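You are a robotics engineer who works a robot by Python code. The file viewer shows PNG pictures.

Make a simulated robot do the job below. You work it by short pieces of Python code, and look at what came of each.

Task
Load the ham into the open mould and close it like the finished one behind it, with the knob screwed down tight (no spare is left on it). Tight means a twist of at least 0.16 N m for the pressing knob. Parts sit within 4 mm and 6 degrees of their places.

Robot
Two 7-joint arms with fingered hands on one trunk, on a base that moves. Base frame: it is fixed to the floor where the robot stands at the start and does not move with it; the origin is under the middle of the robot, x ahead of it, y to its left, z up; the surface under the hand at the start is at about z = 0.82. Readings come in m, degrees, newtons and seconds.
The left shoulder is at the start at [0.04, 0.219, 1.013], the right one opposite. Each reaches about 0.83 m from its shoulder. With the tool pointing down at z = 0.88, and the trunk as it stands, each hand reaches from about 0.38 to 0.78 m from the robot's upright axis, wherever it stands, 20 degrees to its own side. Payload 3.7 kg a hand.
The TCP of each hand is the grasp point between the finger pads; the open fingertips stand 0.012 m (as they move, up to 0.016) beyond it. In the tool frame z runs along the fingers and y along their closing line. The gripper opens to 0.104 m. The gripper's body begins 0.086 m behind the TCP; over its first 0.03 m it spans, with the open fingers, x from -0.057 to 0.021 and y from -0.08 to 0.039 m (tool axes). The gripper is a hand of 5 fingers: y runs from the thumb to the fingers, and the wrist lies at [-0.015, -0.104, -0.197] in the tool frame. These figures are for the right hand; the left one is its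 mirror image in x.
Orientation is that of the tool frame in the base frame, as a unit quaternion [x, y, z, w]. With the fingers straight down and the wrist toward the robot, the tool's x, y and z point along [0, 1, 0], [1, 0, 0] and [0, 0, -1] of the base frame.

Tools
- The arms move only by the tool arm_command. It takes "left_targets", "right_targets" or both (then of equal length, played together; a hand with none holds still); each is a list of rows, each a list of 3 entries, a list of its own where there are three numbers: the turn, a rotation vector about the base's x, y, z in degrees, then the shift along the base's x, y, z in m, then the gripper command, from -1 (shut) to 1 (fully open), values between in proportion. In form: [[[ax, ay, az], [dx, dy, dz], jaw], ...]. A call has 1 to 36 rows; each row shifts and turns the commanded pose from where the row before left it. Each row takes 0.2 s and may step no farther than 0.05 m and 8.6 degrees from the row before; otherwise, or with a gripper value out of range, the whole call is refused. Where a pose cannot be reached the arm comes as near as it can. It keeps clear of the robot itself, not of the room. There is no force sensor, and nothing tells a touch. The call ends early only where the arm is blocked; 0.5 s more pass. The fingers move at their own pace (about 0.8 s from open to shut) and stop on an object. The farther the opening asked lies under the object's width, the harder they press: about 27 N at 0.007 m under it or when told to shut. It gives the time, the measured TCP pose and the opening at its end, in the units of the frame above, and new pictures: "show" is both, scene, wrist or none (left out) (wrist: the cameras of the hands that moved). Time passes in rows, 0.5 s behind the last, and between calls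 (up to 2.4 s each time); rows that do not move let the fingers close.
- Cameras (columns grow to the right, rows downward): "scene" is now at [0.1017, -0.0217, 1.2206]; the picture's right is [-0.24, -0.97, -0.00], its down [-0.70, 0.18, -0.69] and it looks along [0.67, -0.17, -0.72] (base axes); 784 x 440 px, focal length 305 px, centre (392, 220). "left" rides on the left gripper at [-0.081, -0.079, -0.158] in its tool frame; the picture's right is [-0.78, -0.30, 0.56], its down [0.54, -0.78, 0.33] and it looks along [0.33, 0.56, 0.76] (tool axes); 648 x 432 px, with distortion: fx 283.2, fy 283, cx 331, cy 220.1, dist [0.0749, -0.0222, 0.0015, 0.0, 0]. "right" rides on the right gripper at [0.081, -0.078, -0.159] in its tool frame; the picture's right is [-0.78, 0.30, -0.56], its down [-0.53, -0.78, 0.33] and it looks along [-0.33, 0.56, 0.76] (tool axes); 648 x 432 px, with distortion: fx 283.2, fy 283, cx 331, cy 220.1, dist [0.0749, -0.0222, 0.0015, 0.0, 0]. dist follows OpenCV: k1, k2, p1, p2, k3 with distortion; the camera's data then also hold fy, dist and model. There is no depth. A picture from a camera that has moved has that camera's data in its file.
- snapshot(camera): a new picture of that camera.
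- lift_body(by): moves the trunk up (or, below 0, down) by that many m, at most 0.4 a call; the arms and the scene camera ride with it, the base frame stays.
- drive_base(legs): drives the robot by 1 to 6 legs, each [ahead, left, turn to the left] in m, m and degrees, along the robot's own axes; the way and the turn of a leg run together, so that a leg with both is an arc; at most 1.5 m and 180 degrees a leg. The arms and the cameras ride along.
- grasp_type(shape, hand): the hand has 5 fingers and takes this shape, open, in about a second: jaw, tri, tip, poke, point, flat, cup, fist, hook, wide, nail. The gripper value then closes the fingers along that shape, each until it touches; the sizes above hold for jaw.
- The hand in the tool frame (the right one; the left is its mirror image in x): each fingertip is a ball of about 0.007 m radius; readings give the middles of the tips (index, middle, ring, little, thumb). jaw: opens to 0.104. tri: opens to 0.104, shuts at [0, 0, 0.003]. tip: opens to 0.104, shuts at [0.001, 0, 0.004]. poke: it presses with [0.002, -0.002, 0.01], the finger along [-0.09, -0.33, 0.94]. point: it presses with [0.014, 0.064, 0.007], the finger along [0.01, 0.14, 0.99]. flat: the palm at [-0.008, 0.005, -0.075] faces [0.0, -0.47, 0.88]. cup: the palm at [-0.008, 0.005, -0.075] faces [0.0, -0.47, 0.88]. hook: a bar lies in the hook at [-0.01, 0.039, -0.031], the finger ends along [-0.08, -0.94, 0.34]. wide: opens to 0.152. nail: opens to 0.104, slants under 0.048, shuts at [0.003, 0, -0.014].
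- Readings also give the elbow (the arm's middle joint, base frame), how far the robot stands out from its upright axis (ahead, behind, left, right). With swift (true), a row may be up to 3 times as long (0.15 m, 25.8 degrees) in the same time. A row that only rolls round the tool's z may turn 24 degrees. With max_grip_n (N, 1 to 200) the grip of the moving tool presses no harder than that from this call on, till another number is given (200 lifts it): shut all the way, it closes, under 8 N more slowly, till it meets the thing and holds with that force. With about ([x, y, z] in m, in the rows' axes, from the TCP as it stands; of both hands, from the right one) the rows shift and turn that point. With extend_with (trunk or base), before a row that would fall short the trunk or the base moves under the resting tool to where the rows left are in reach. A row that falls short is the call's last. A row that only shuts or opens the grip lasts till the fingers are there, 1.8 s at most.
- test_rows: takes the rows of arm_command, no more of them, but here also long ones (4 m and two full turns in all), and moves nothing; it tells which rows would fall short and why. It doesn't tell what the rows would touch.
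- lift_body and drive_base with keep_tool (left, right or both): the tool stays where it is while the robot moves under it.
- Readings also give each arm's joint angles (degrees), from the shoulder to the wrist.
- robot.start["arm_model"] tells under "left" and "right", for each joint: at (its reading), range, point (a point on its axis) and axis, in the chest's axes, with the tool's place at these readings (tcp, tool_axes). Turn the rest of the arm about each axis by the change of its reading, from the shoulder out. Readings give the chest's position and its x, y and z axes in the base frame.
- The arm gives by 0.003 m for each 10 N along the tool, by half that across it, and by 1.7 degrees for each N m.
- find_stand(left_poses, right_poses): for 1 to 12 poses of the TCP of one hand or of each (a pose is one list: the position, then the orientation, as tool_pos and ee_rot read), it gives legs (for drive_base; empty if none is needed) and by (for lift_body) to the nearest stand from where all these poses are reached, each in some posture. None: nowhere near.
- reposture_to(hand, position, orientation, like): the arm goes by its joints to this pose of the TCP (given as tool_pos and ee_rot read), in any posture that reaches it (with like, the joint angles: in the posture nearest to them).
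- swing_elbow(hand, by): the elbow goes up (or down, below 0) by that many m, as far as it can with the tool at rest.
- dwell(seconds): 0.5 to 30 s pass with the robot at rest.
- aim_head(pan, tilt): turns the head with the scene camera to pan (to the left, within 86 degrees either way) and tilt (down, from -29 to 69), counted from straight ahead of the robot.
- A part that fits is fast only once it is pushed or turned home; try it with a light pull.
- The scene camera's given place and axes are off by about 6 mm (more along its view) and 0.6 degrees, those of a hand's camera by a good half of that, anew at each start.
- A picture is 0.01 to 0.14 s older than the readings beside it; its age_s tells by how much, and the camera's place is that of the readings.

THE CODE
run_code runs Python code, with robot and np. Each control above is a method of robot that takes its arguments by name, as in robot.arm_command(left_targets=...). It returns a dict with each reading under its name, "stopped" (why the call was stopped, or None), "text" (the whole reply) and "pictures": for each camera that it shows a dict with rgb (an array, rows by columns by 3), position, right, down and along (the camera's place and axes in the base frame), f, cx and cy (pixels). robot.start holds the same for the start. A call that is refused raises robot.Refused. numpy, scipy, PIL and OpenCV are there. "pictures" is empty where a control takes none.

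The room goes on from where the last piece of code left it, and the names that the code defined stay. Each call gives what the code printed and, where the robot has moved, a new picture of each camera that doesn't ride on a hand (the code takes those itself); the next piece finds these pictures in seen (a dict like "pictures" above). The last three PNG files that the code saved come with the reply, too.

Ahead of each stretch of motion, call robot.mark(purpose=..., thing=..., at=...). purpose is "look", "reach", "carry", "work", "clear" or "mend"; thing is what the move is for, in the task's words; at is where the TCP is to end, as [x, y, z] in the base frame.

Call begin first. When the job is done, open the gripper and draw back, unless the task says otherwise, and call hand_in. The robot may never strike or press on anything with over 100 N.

Request:
begin()

```text
The code runs in /workdir/runs/start0.
time: 0.0
left_tool_pos: [0.2912, 0.0371, 1.0974]
left_ee_rot: [0.707, 0.707, 0.0, 0.0]
left_opening: 0.1037
left_shape: jaw
left_fingertips: [[-0.006, 0.0574, 0.0038], [0.0111, 0.0588, 0.0041], [0.028, 0.0598, -0.0006], [0.043, 0.0568, -0.0191], [-0.0006, -0.0588, 0.0025]]
left_joint angles: [140.2, 26.1, -76.7, 115.9, 109.4, -101.5, 93.3]
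left_elbow: [0.2242, 0.3413, 1.2424]
right_tool_pos: [0.3467, -0.2928, 1.1269]
right_ee_rot: [0.708, 0.706, 0.001, 0.0]
right_opening: 0.1034
right_shape: jaw
right_fingertips: [[0.0064, 0.0582, 0.0032], [-0.0108, 0.0591, 0.004], [-0.0279, 0.059, -0.0002], [-0.0432, 0.0574, -0.0197], [-0.0005, -0.0584, 0.0018]]
right_joint angles: [6.5, 124.3, 38.7, 110.4, -61.7, 82.9, -141.4]
right_elbow: [0.0333, -0.4753, 1.2037]
trunk travel left (down, up): [-0.25, 0.221]
robot x, y, heading: [-0.0008, 0.0039, -0.0]
stands out: [0.422, 0.42, 0.405, 0.555]
chest position: [0.0001, -0.0016, 1.0132]
chest axes: [[1.0, 0.0, 0.0001], [0.0, 1.0, 0.0011], [-0.0001, -0.0011, 1.0]]
head pan, tilt: [-14.0, 46.2]
at 0 s; pictures: scene
```

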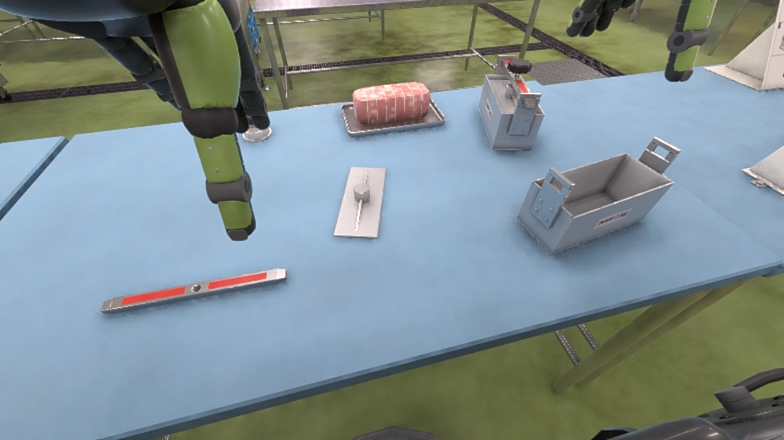

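```python
import numpy as np, cv2
from PIL import Image
print(robot.start.keys())
for k,v in robot.start.items():
    if k not in('pictures','text'): print(k,v)
P={}
for c in ['scene','left','right']:
    r=robot.snapshot(camera=c)
    p=r['pictures'][c]; P[c]=p
    print(c,{k:v for k,v in p.items() if k!='rgb'})
    Image.fromarray(p['rgb']).resize((p['rgb'].shape[1]*2,p['rgb'].shape[0]*2),Image.LANCZOS).save(f'{c}0.png')
```

```text
dict_keys(['stopped', 'text', 'time', 'left_tool_pos', 'left_ee_rot', 'left_opening', 'left_shape', 'left_fingertips', 'left_joint angles', 'left_elbow', 'right_tool_pos', 'right_ee_rot', 'right_opening', 'right_shape', 'right_fingertips', 'right_joint angles', 'right_elbow', 'trunk travel left (down, up)', 'robot x, y, heading', 'stands out', 'chest position', 'chest axes', 'head pan, tilt', 'pictures', 'arm_model'])
stopped None
time 0.0
left_tool_pos [0.2912, 0.0371, 1.0974]
left_ee_rot [0.707, 0.707, 0.0, 0.0]
left_opening 0.1037
left_shape jaw
left_fingertips [[-0.006, 0.0574, 0.0038], [0.0111, 0.0588, 0.0041], [0.028, 0.0598, -0.0006], [0.043, 0.0568, -0.0191], [-0.0006, -0.0588, 0.0025]]
left_joint angles [140.2, 26.1, -76.7, 115.9, 109.4, -101.5, 93.3]
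left_elbow [0.2242, 0.3413, 1.2424]
right_tool_pos [0.3467, -0.2928, 1.1269]
right_ee_rot [0.708, 0.706, 0.001, 0.0]
right_opening 0.1034
right_shape jaw
right_fingertips [[0.0064, 0.0582, 0.0032], [-0.0108, 0.0591, 0.004], [-0.0279, 0.059, -0.0002], [-0.0432, 0.0574, -0.0197], [-0.0005, -0.0584, 0.0018]]
right_joint angles [6.5, 124.3, 38.7, 110.4, -61.7, 82.9, -141.4]
right_elbow [0.0333, -0.4753, 1.2037]
trunk travel left (down, up) [-0.25, 0.221]
robot x, y, heading [-0.0008, 0.0039, -0.0]
stands out [0.422, 0.42, 0.405, 0.555]
chest position [0.0001, -0.0016, 1.0132]
chest axes [[1.0, 0.0, 0.0001], [0.0, 1.0, 0.0011], [-0.0001, -0.0011, 1.0]]
head pan, tilt [-14.0, 46.2]
arm_model {'left': {'at': [140.2, 26.08, -76.71, 115.93, 109.36, -101.5, 93.29], 'range': [[-66.0, 170.0], [-23.0, 147.0], [-147.0, 147.0], [2.0, 144.0], [-164.0, 164.0], [-115.0, 115.0], [-172.0, 172.0]], 'point': [[0.0402, 0.1517, 0.0004], [0.0402, 0.2203, 0.0003], [0.0949, 0.2622, 0.0659], [0.2245, 0.3424, 0.2286], [0.2204, 0.2511, 0.2571], [0.1877, 0.0563, 0.2824], [0.2208, 0.0562, 0.2385]], 'axis': [[0.0, -1.0, 0.0011], [-0.7681, 0.0007, 0.6403], [-0.5751, -0.4403, -0.6895], [0.8123, -0.2071, -0.5453], [0.164, 0.9782, -0.1272], [-0.7974, 0.0556, -0.6009], [-0.6017, 0.001, 0.7987]], 'slides': [False, False, False, False, False, False, False], 'tcp': [0.2922, 0.041, 0.0852], 'tool_axes': [[-0.0009, 1.0, -0.0019], [1.0, 0.0009, -0.0001], [-0.0001, -0.0019, -1.0]]}, 'right': {'at': [6.48, 124.26, 38.65, 110.39, -61.71, 82.87, -141.4], 'range': [[-66.0, 170.0], [-23.0, 147.0], [-147.0, 147.0], [2.0, 144.0], [-164.0, 164.0], [-115.0, 115.0], [-172.0, 172.0]], 'point': [[0.0402, -0.1495, 0.0007], [0.0402, -0.218, 0.0008], [0.0341, -0.2966, 0.0541], [0.0344, -0.473, 0.1905], [0.1033, -0.4281, 0.2397],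 [0.2417, -0.305, 0.3129], [0.2748, -0.3051, 0.269]], 'axis': [[0.0, -1.0, 0.0011], [-0.9936, -0.0001, -0.1127], [-0.0634, -0.8259, 0.5602], [-0.6934, 0.4402, 0.5705], [0.6949, 0.618, 0.3677], [-0.4965, 0.7822, -0.3762], [0.6024, -0.0015, -0.7982]], 'slides': [False, False, False, False, False, False, False], 'tcp': [0.3463, -0.2903, 0.1157], 'tool_axes': [[0.0018, 1.0, -0.0006], [1.0, -0.0018, 0.0007], [0.0007, -0.0006, -1.0]]}}
scene {'position': array([ 0.1017, -0.0217,  1.2206]), 'right': array([-0.2421, -0.9703, -0.0011]), 'down': array([-0.7002,  0.1755, -0.692 ]), 'along': array([ 0.6717, -0.1668, -0.7218]), 'f': 304.8, 'cx': 392.0, 'cy': 220.0, 'age_s': 0.026}
left {'position': array([ 0.2138, -0.0423,  1.255 ]), 'right': array([-0.2953, -0.7762, -0.557 ]), 'down': array([-0.7777,  0.5339, -0.3317]), 'along': array([ 0.5548,  0.3352, -0.7614]), 'f': 283.2, 'cx': 331.0, 'cy': 220.1, 'fy': 283.0, 'dist': array([ 0.0749, -0.0222,  0.0015,  0.    ,  0.    ]), 'model': 'radial', 'age_s': 0.046}
right {'position': array([ 0.2662, -0.2139,  1.2844]), 'right': array([ 0.294 , -0.7772,  0.5565]), 'down': array([-0.7773, -0.5332, -0.334 ]), 'along': array([ 0.5564, -0.3344, -0.7607]), 'f': 283.2, 'cx': 331.0, 'cy': 220.1, 'fy': 283.0, 'dist': array([ 0.0749, -0.0222,  0.0015,  0.    ,  0.    ]), 'model': 'radial', 'age_s': 0.048}
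at 0 s; pictures: scene0.png, left0.png, right0.png
```

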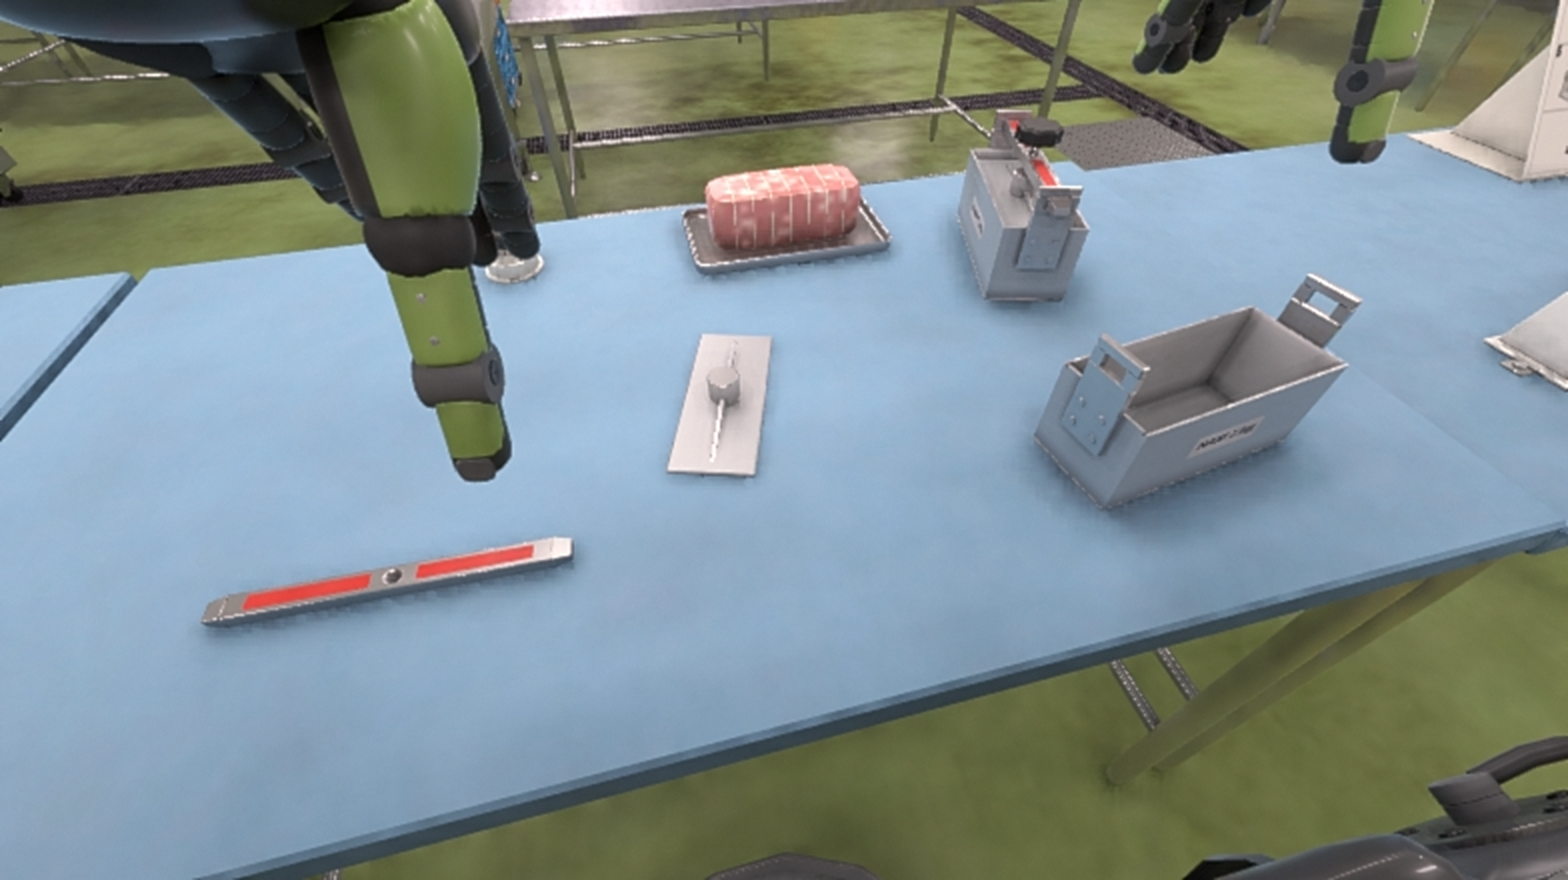

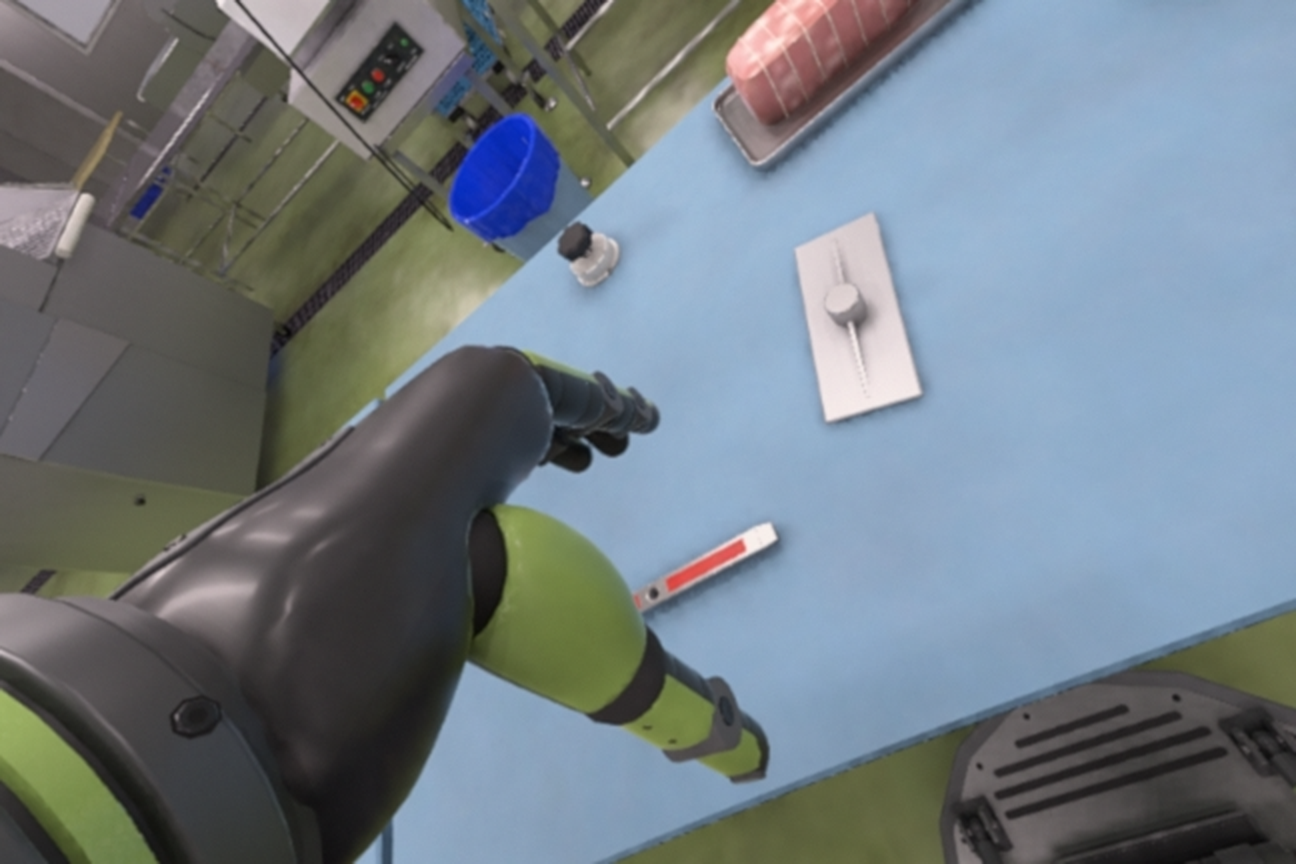

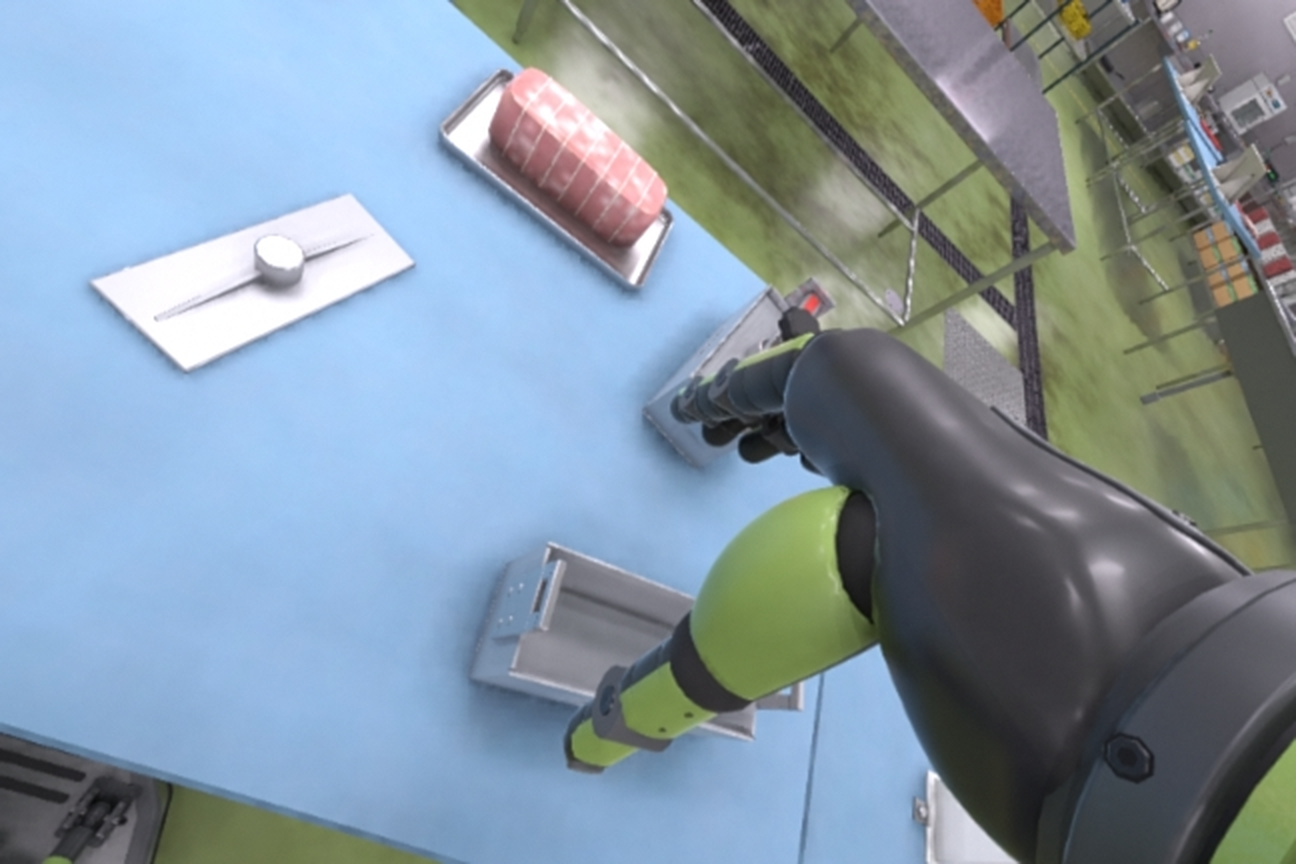

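```python
def crop(p,box,s=8,name='c.png',grid=False):
    im=Image.fromarray(p['rgb'] if isinstance(p,dict) else p).crop(box)
    im=im.resize((im.size[0]*s,im.size[1]*s),Image.BICUBIC)
    if grid:
        from PIL import ImageDraw
        d=ImageDraw.Draw(im)
        for x in range((box[0]//10+1)*10,box[2],10):
            X=(x-box[0]+.5)*s; d.line([(X,0),(X,8)],fill=(255,255,0)); d.text((X+2,8),str(x),fill=(255,255,0))
        for y in range((box[1]//10+1)*10,box[3],10):
            Y=(y-box[1]+.5)*s; d.line([(0,Y),(8,Y)],fill=(255,255,0)); d.text((10,Y-4),str(y),fill=(255,255,0))
    im.save(name)
crop(P['scene'],(465,45,565,160),9,'a.png',True)
crop(P['scene'],(505,125,695,265),7,'b.png',True)
crop(P['left'],(260,95,330,160),12,'c.png',True)
```

```text
at 0 s; pictures: a.png, b.png, c.png
```

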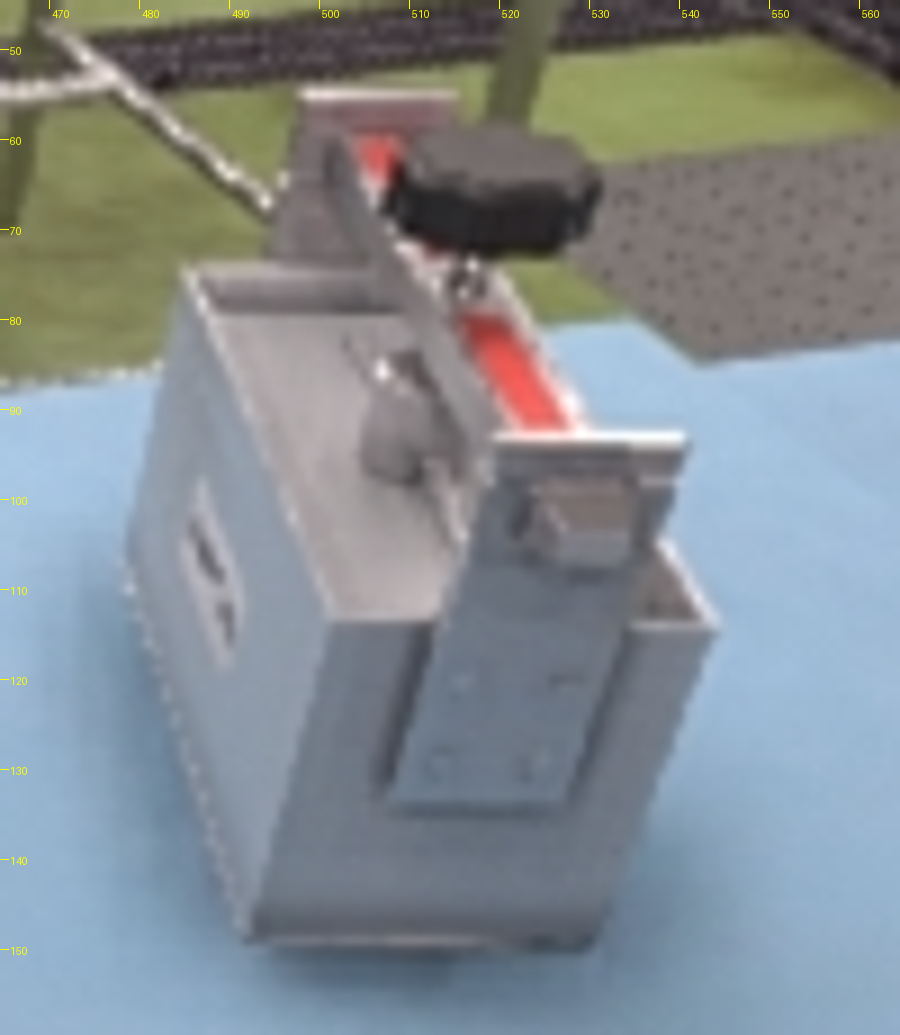

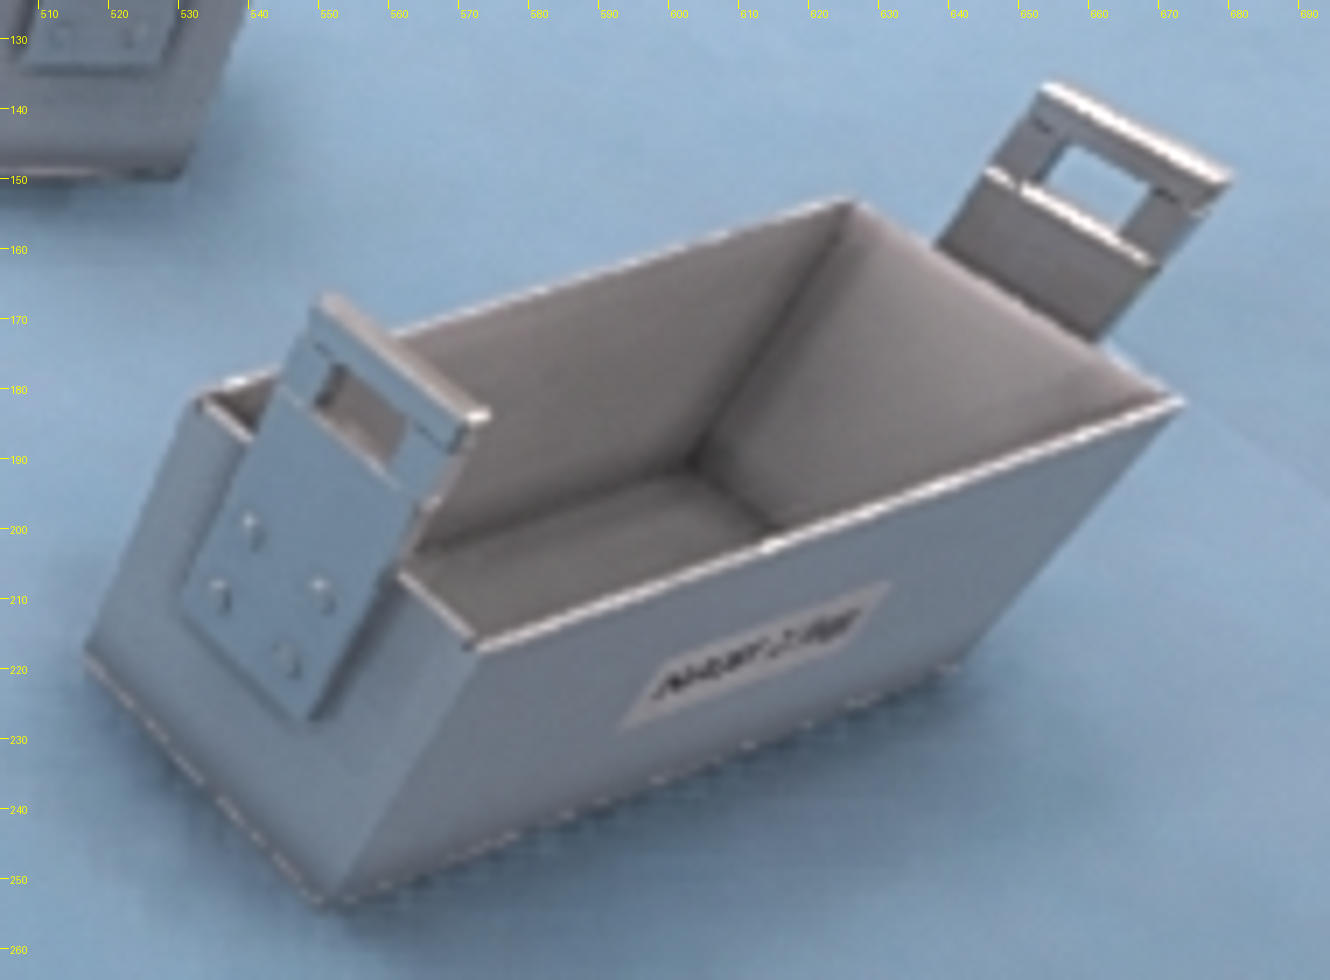

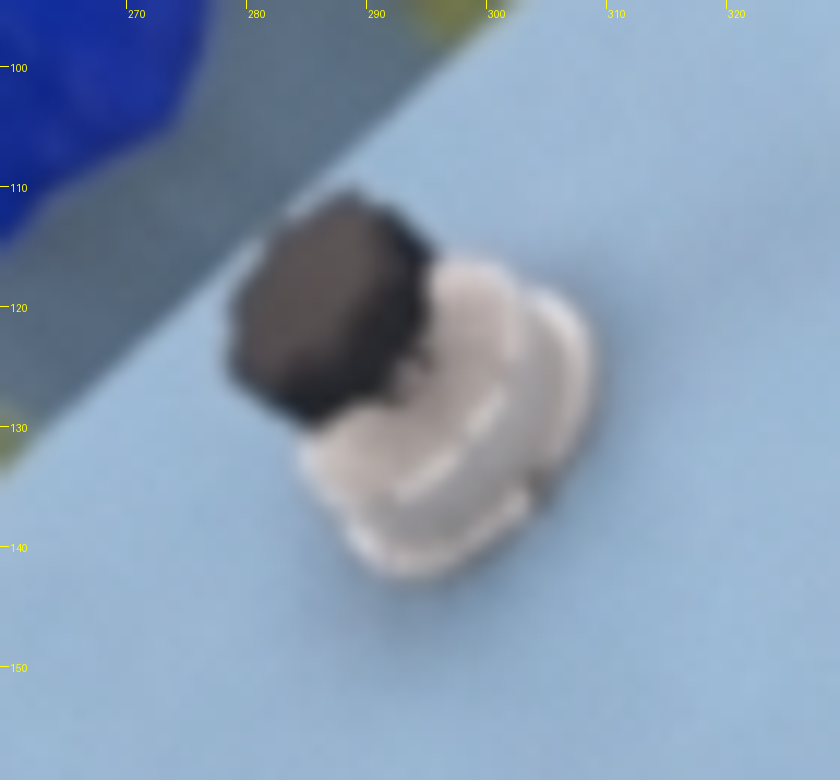

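```python
from scipy.spatial.transform import Rotation as Rot
from scipy.optimize import least_squares
def camR(p):
    M=np.array([p['right'],p['down'],p['along']]).T
    U,S,Vt=np.linalg.svd(M); return U@Vt
def ray(p,u,v):
    if 'dist' in p:
        K=np.array([[p['f'],0,p['cx']],[0,p['fy'],p['cy']],[0,0,1.]])
        x,y=cv2.undistortPointsIter(np.array([[[u,v]]],float),K,np.array(p['dist'],float),None,None,(3,50,1e-9))[0,0]
    else: x,y=(u-p['cx'])/p['f'],(v-p['cy'])/p['f']
    d=camR(p)@np.array([x,y,1.]); return d/np.linalg.norm(d)
def onz(p,u,v,z):
    d=ray(p,u,v); o=np.array(p['position']); return o+d*(z-o[2])/d[2]
def proj(p,X):
    X=np.atleast_2d(np.array(X,float)); c=(X-np.array(p['position']))@camR(p)
    x,y=c[:,0]/c[:,2],c[:,1]/c[:,2]
    if 'dist' in p:
        k1,k2,p1,p2,k3=p['dist']; r2=x*x+y*y; g=1+k1*r2+k2*r2**2+k3*r2**3
        x,y=x*g+2*p1*x*y+p2*(r2+2*x*x), y*g+p1*(r2+2*y*y)+2*p2*x*y
        return np.c_[p['f']*x+p['cx'],p['fy']*y+p['cy']]
    return np.c_[p['f']*x+p['cx'],p['f']*y+p['cy']]
def tri(obs):
    A=np.zeros((3,3));b=np.zeros(3)
    for p,u,v in obs:
        d=ray(p,u,v);M=np.eye(3)-np.outer(d,d);A+=M;b+=M@np.array(p['position'])
    X=np.linalg.solve(A,b)
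    return X,[np.round(proj(p,X)[0]-[u,v],1) for p,u,v in obs]
np.set_printoptions(precision=4,suppress=True)
crop(P['scene'],(320,75,460,245),7,'a.png',True)
crop(P['scene'],(95,255,295,325),7,'b.png',True)
crop(P['right'],(35,25,345,195),5,'c.png',True)
```

```text
at 0 s; pictures: a.png, b.png, c.png
```

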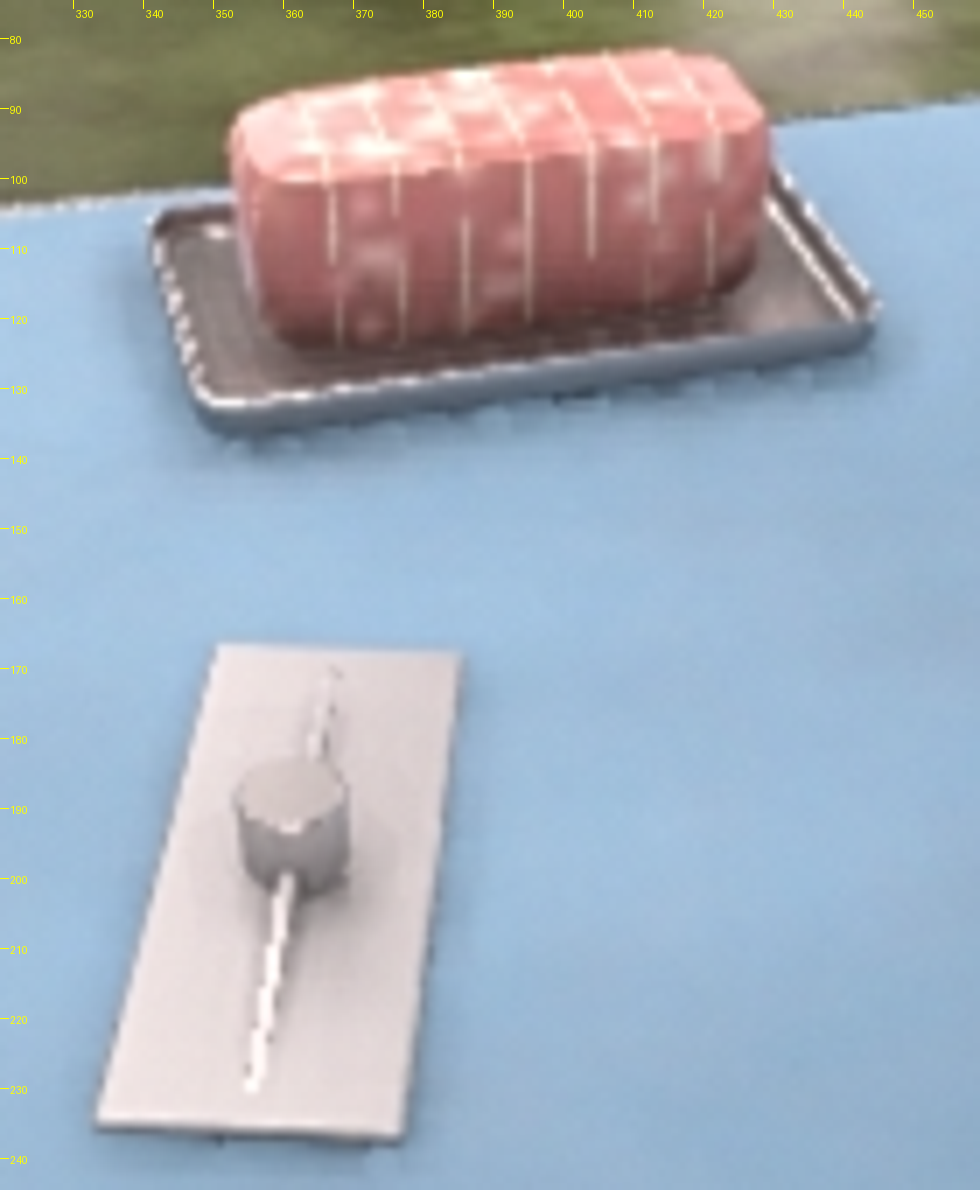

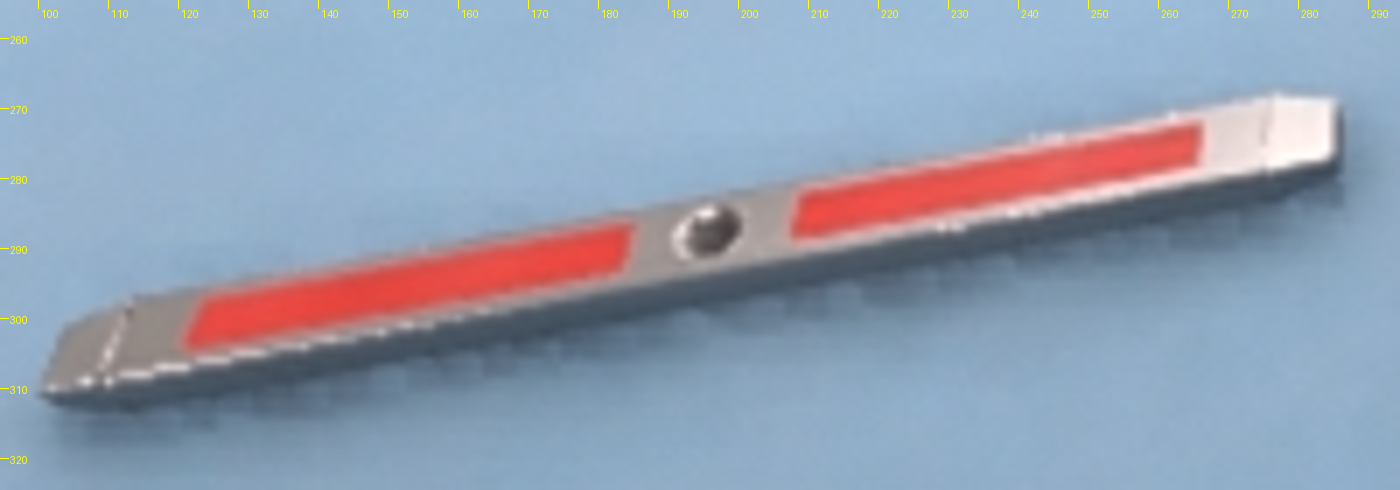

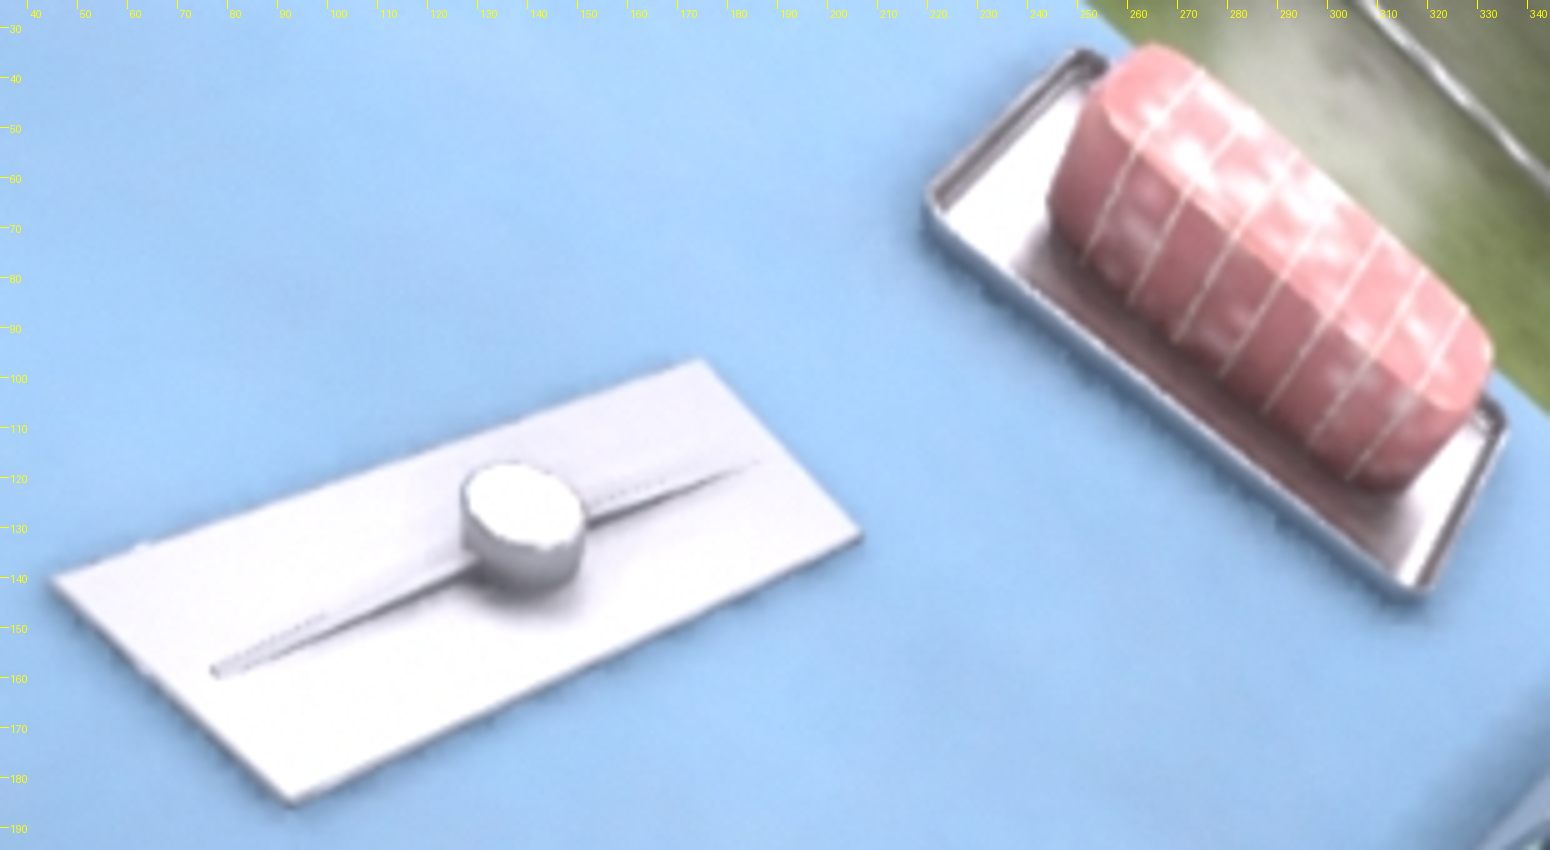

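```python
crop(P['right'],(225,255,415,385),7,'a.png',True)
crop(P['left'],(310,95,480,315),5,'b.png',True)
crop(P['right'],(310,125,430,245),8,'c.png',True)
```

```text
at 0 s; pictures: a.png, b.png, c.png
```

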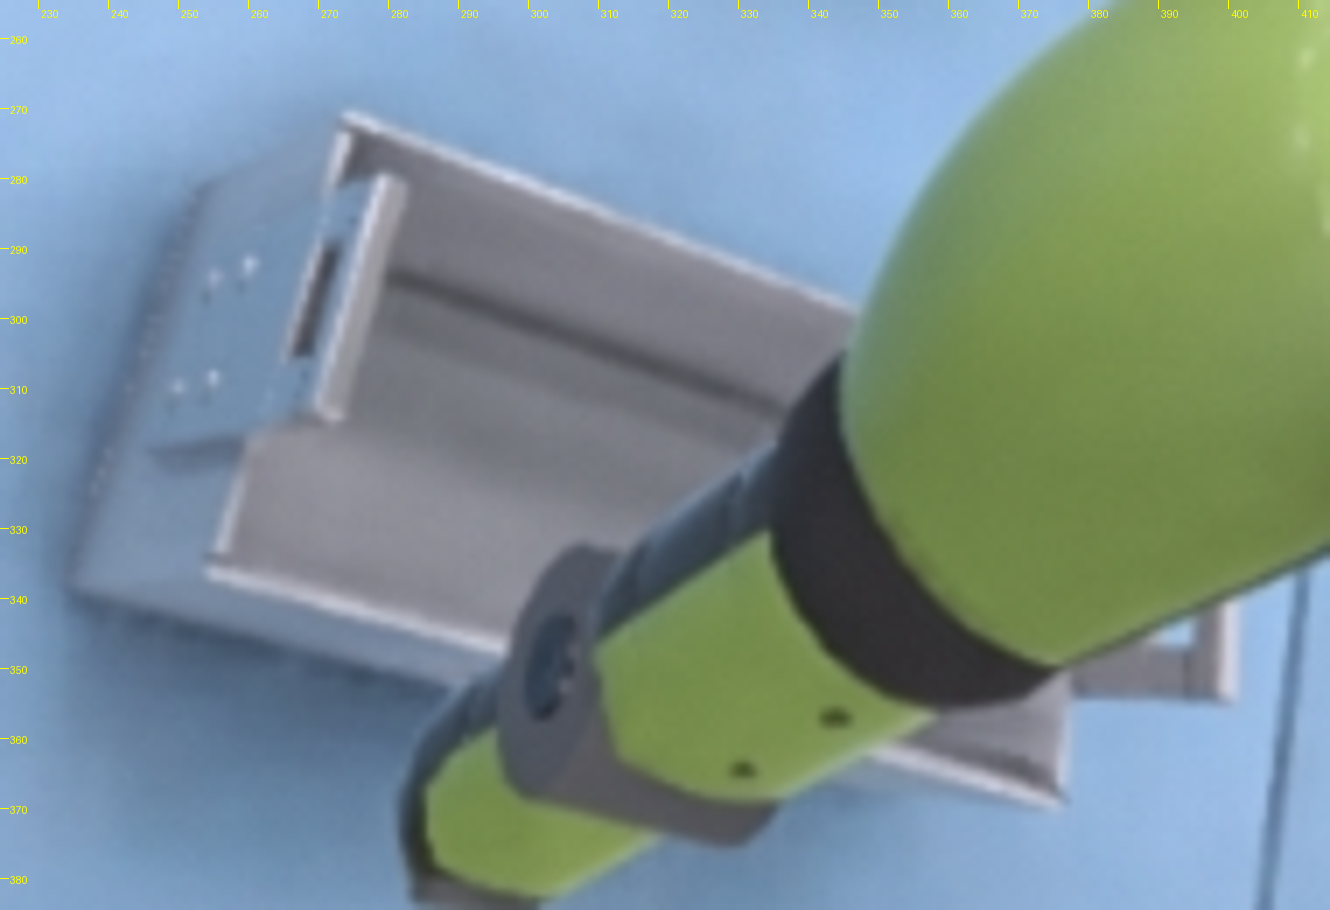

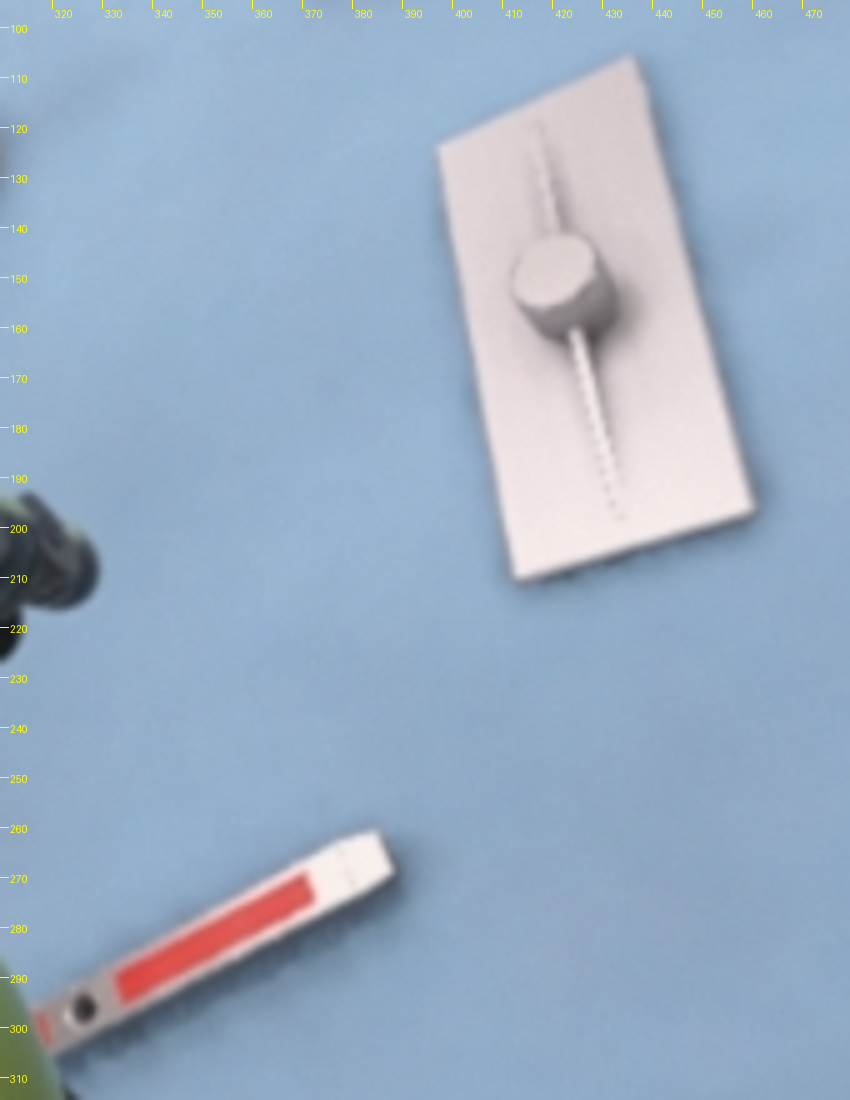

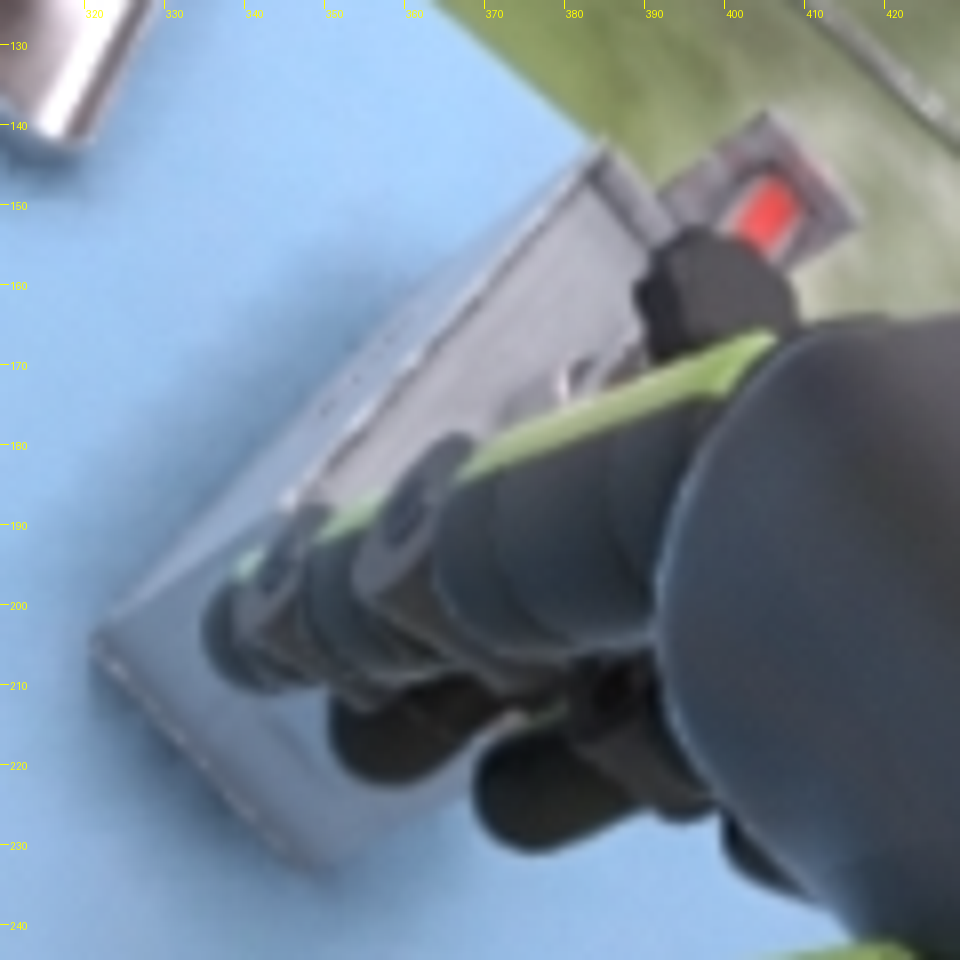

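```python
S,L,R=P['scene'],P['left'],P['right']
pts={'lidFL':[(S,350.6,166.6),(R,174.5,96.1),(L,396.9,123.9)],
'lidFR':[(S,385.5,167.9),(R,207.1,131.5),(L,436.1,105.1)],
'lidNR':[(S,377.1,236.6),(R,92.7,185.1),(L,460.7,196.5)],
'lidNL':[(S,333.2,235.1),(R,44.5,140.5),(L,412.3,210.7)],
'boss':[(S,361.1,187.8),(R,139.2,125.3),(L,420.3,148.4)],
'rimFL':[(S,532.4,181.2),(R,273.8,270.6)],
'rimNL':[(S,572.8,218.1),(R,253.9,336.5)],
'rimNR':[(S,674.1,181.8),(R,376.4,369.8)],
'botNL':[(S,550.9,253.8),(R,234.8,339.1)],
'botFL':[(S,516.6,218.1),(R,253.5,281.2)],
'earL_far':[(S,551.2,166.6),(R,280.5,279.8)],
'earL_near':[(S,573.0,184.0),(R,271.5,314.2)],
'earR_near':[(S,680.0,149.8),(R,400.2,354.3)],
'barhole':[(S,195.4,287.3),(L,326.0,296.3)],
'barred1':[(S,266.3,271.8),(L,371.0,268.9)],
'barred2':[(S,265.6,277.9),(L,372.7,274.7)],
'trayNL':[(S,349.5,131.8),(R,220.5,64.0),(L,378.5,82)],
'trayNR':[(S,444.3,119.5),(R,318.5,142.0)],
}
for k,o in pts.items():
    X,e=tri(o); print(k,X,e, [onz(p,u,v,X[2])[:2] for p,u,v in o])
```

```text
lidFL [ 0.6199 -0.0603  0.8393] [array([-1. ,  2.2]), array([-2. , -1.1]), array([ 1.2, -4. ])] [array([ 0.627 , -0.0634]), array([ 0.6205, -0.0633]), array([ 0.6138, -0.0547])]
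lidFR [ 0.5991 -0.1294  0.8382] [array([-1. ,  2.3]), array([-1.7, -1.2]), array([ 1.9, -4.4])] [array([ 0.6064, -0.1333]), array([ 0.5991, -0.1325]), array([ 0.5935, -0.1228])]
lidNR [ 0.4236 -0.0737  0.8365] [array([-1.5,  2.4]), array([-2.7, -1.4]), array([ 2.7, -4.1])] [array([ 0.428 , -0.0772]), array([ 0.4236, -0.0768]), array([ 0.42  , -0.0674])]
lidNL [ 0.4457 -0.0038  0.8359] [array([-1.6,  2.1]), array([-3. , -1.7]), array([ 2.3, -3.4])] [array([ 0.4496, -0.0069]), array([ 0.4456, -0.007 ]), array([0.4426, 0.0019])]
boss [ 0.5215 -0.0666  0.8625] [array([-1.2,  2.2]), array([-2.2, -1.1]), array([ 1.7, -3.9])] [array([ 0.527 , -0.0697]), array([ 0.5219, -0.0693]), array([ 0.5169, -0.0612])]
rimFL [ 0.4054 -0.3194  0.9238] [array([0.1, 0. ]), array([-0. , -0.1])] [array([ 0.4055, -0.3193]), array([ 0.4053, -0.3195])]
rimNL [ 0.3236 -0.3325  0.9207] [array([0.4, 0.1]), array([-0.1, -0.5])] [array([ 0.324 , -0.3321]), array([ 0.3232, -0.3329])]
rimNR [ 0.3506 -0.5252  0.9254] [array([-0.7, -0.1]), array([0.3, 0.6])] [array([ 0.3502, -0.5261]), array([ 0.3512, -0.5246])]
botNL [ 0.3241 -0.3344  0.8391] [array([0.9, 0.3]), array([-0.2, -0.9])] [array([ 0.325 , -0.3335]), array([ 0.3231, -0.3352])]
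botFL [ 0.4068 -0.3209  0.8405] [array([0.3, 0.1]), array([-0.1, -0.3])] [array([ 0.4072, -0.3206]), array([ 0.4064, -0.3212])]
earL_far [ 0.383  -0.3189  0.9671] [array([0.3, 0.1]), array([-0.1, -0.3])] [array([ 0.3834, -0.3187]), array([ 0.3827, -0.3192])]
earL_near [ 0.3443 -0.3261  0.9656] [array([0.5, 0.2]), array([-0.1, -0.5])] [array([ 0.3447, -0.3256]), array([ 0.3438, -0.3265])]
earR_near [ 0.3733 -0.5254  0.9676] [array([-0.7, -0. ]), array([0.3, 0.6])] [array([ 0.3729, -0.5263]), array([ 0.3738, -0.5248])]
barhole [0.3766 0.1834 0.865 ] [array([-1.9, -0.2]), array([ 1.3, -0.4])] [array([0.3757, 0.1809]), array([0.3772, 0.1859])]
barred1 [0.3769 0.0918 0.8682] [array([-2.2, -0.2]), array([ 1.8, -0.5])] [array([0.3758, 0.0889]), array([0.3777, 0.0948])]
barred2 [0.3682 0.0932 0.8665] [array([-2.4, -0.2]), array([ 2. , -0.5])] [array([0.367 , 0.0899]), array([0.369 , 0.0965])]
trayNL [ 0.7344 -0.0765  0.852 ] [array([-0.9,  2.2]), array([-1.7, -0.3]), array([ 0.5, -4.5])] [array([ 0.7435, -0.0799]), array([ 0.7368, -0.0787]), array([ 0.7247, -0.071 ])]
trayNR [ 0.7306 -0.3078  0.8595] [array([0.2, 0.1]), array([-0. , -0.2])] [array([ 0.7313, -0.3077]), array([ 0.7301, -0.3081])]
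at 0 s; pictures: none, as the robot has not moved
```

```python
def ortho(p,z,x0,x1,y0,y1,res=0.001):
    xs=np.arange(x1,x0,-res); ys=np.arange(y1,y0,-res)
    Y,X=np.meshgrid(ys,xs)
    W=np.c_[X.ravel(),Y.ravel(),np.full(X.size,z)]
    uv=proj(p,W); c=(W-np.array(p['position']))@camR(p)
    bad=(c[:,2]<0.02)|(np.hypot(c[:,0],c[:,1])/np.abs(c[:,2])>1.7)
    uv[bad]=-10
    return cv2.remap(p['rgb'],uv[:,0].reshape(X.shape).astype(np.float32),uv[:,1].reshape(X.shape).astype(np.float32),cv2.INTER_CUBIC)
for n,p in (('a',S),('b',L),('c',R)):
    Image.fromarray(ortho(p,0.83,0.15,1.0,-0.75,0.55)).save(n+'.png')
for u,v in [(100,437),(400,365),(750,272)]: print('edge',onz(S,u,v,0.83))
print('knob base',onz(S,257,133,0.83),onz(L,299,130,0.83))
```

```text
edge [0.2321 0.264  0.83  ]
edge [ 0.2252 -0.0621  0.83  ]
edge [ 0.2261 -0.6144  0.83  ]
knob base [0.8315 0.137  0.83  ] [0.8105 0.139  0.83  ]
at 0 s; pictures: a.png, b.png, c.png
```

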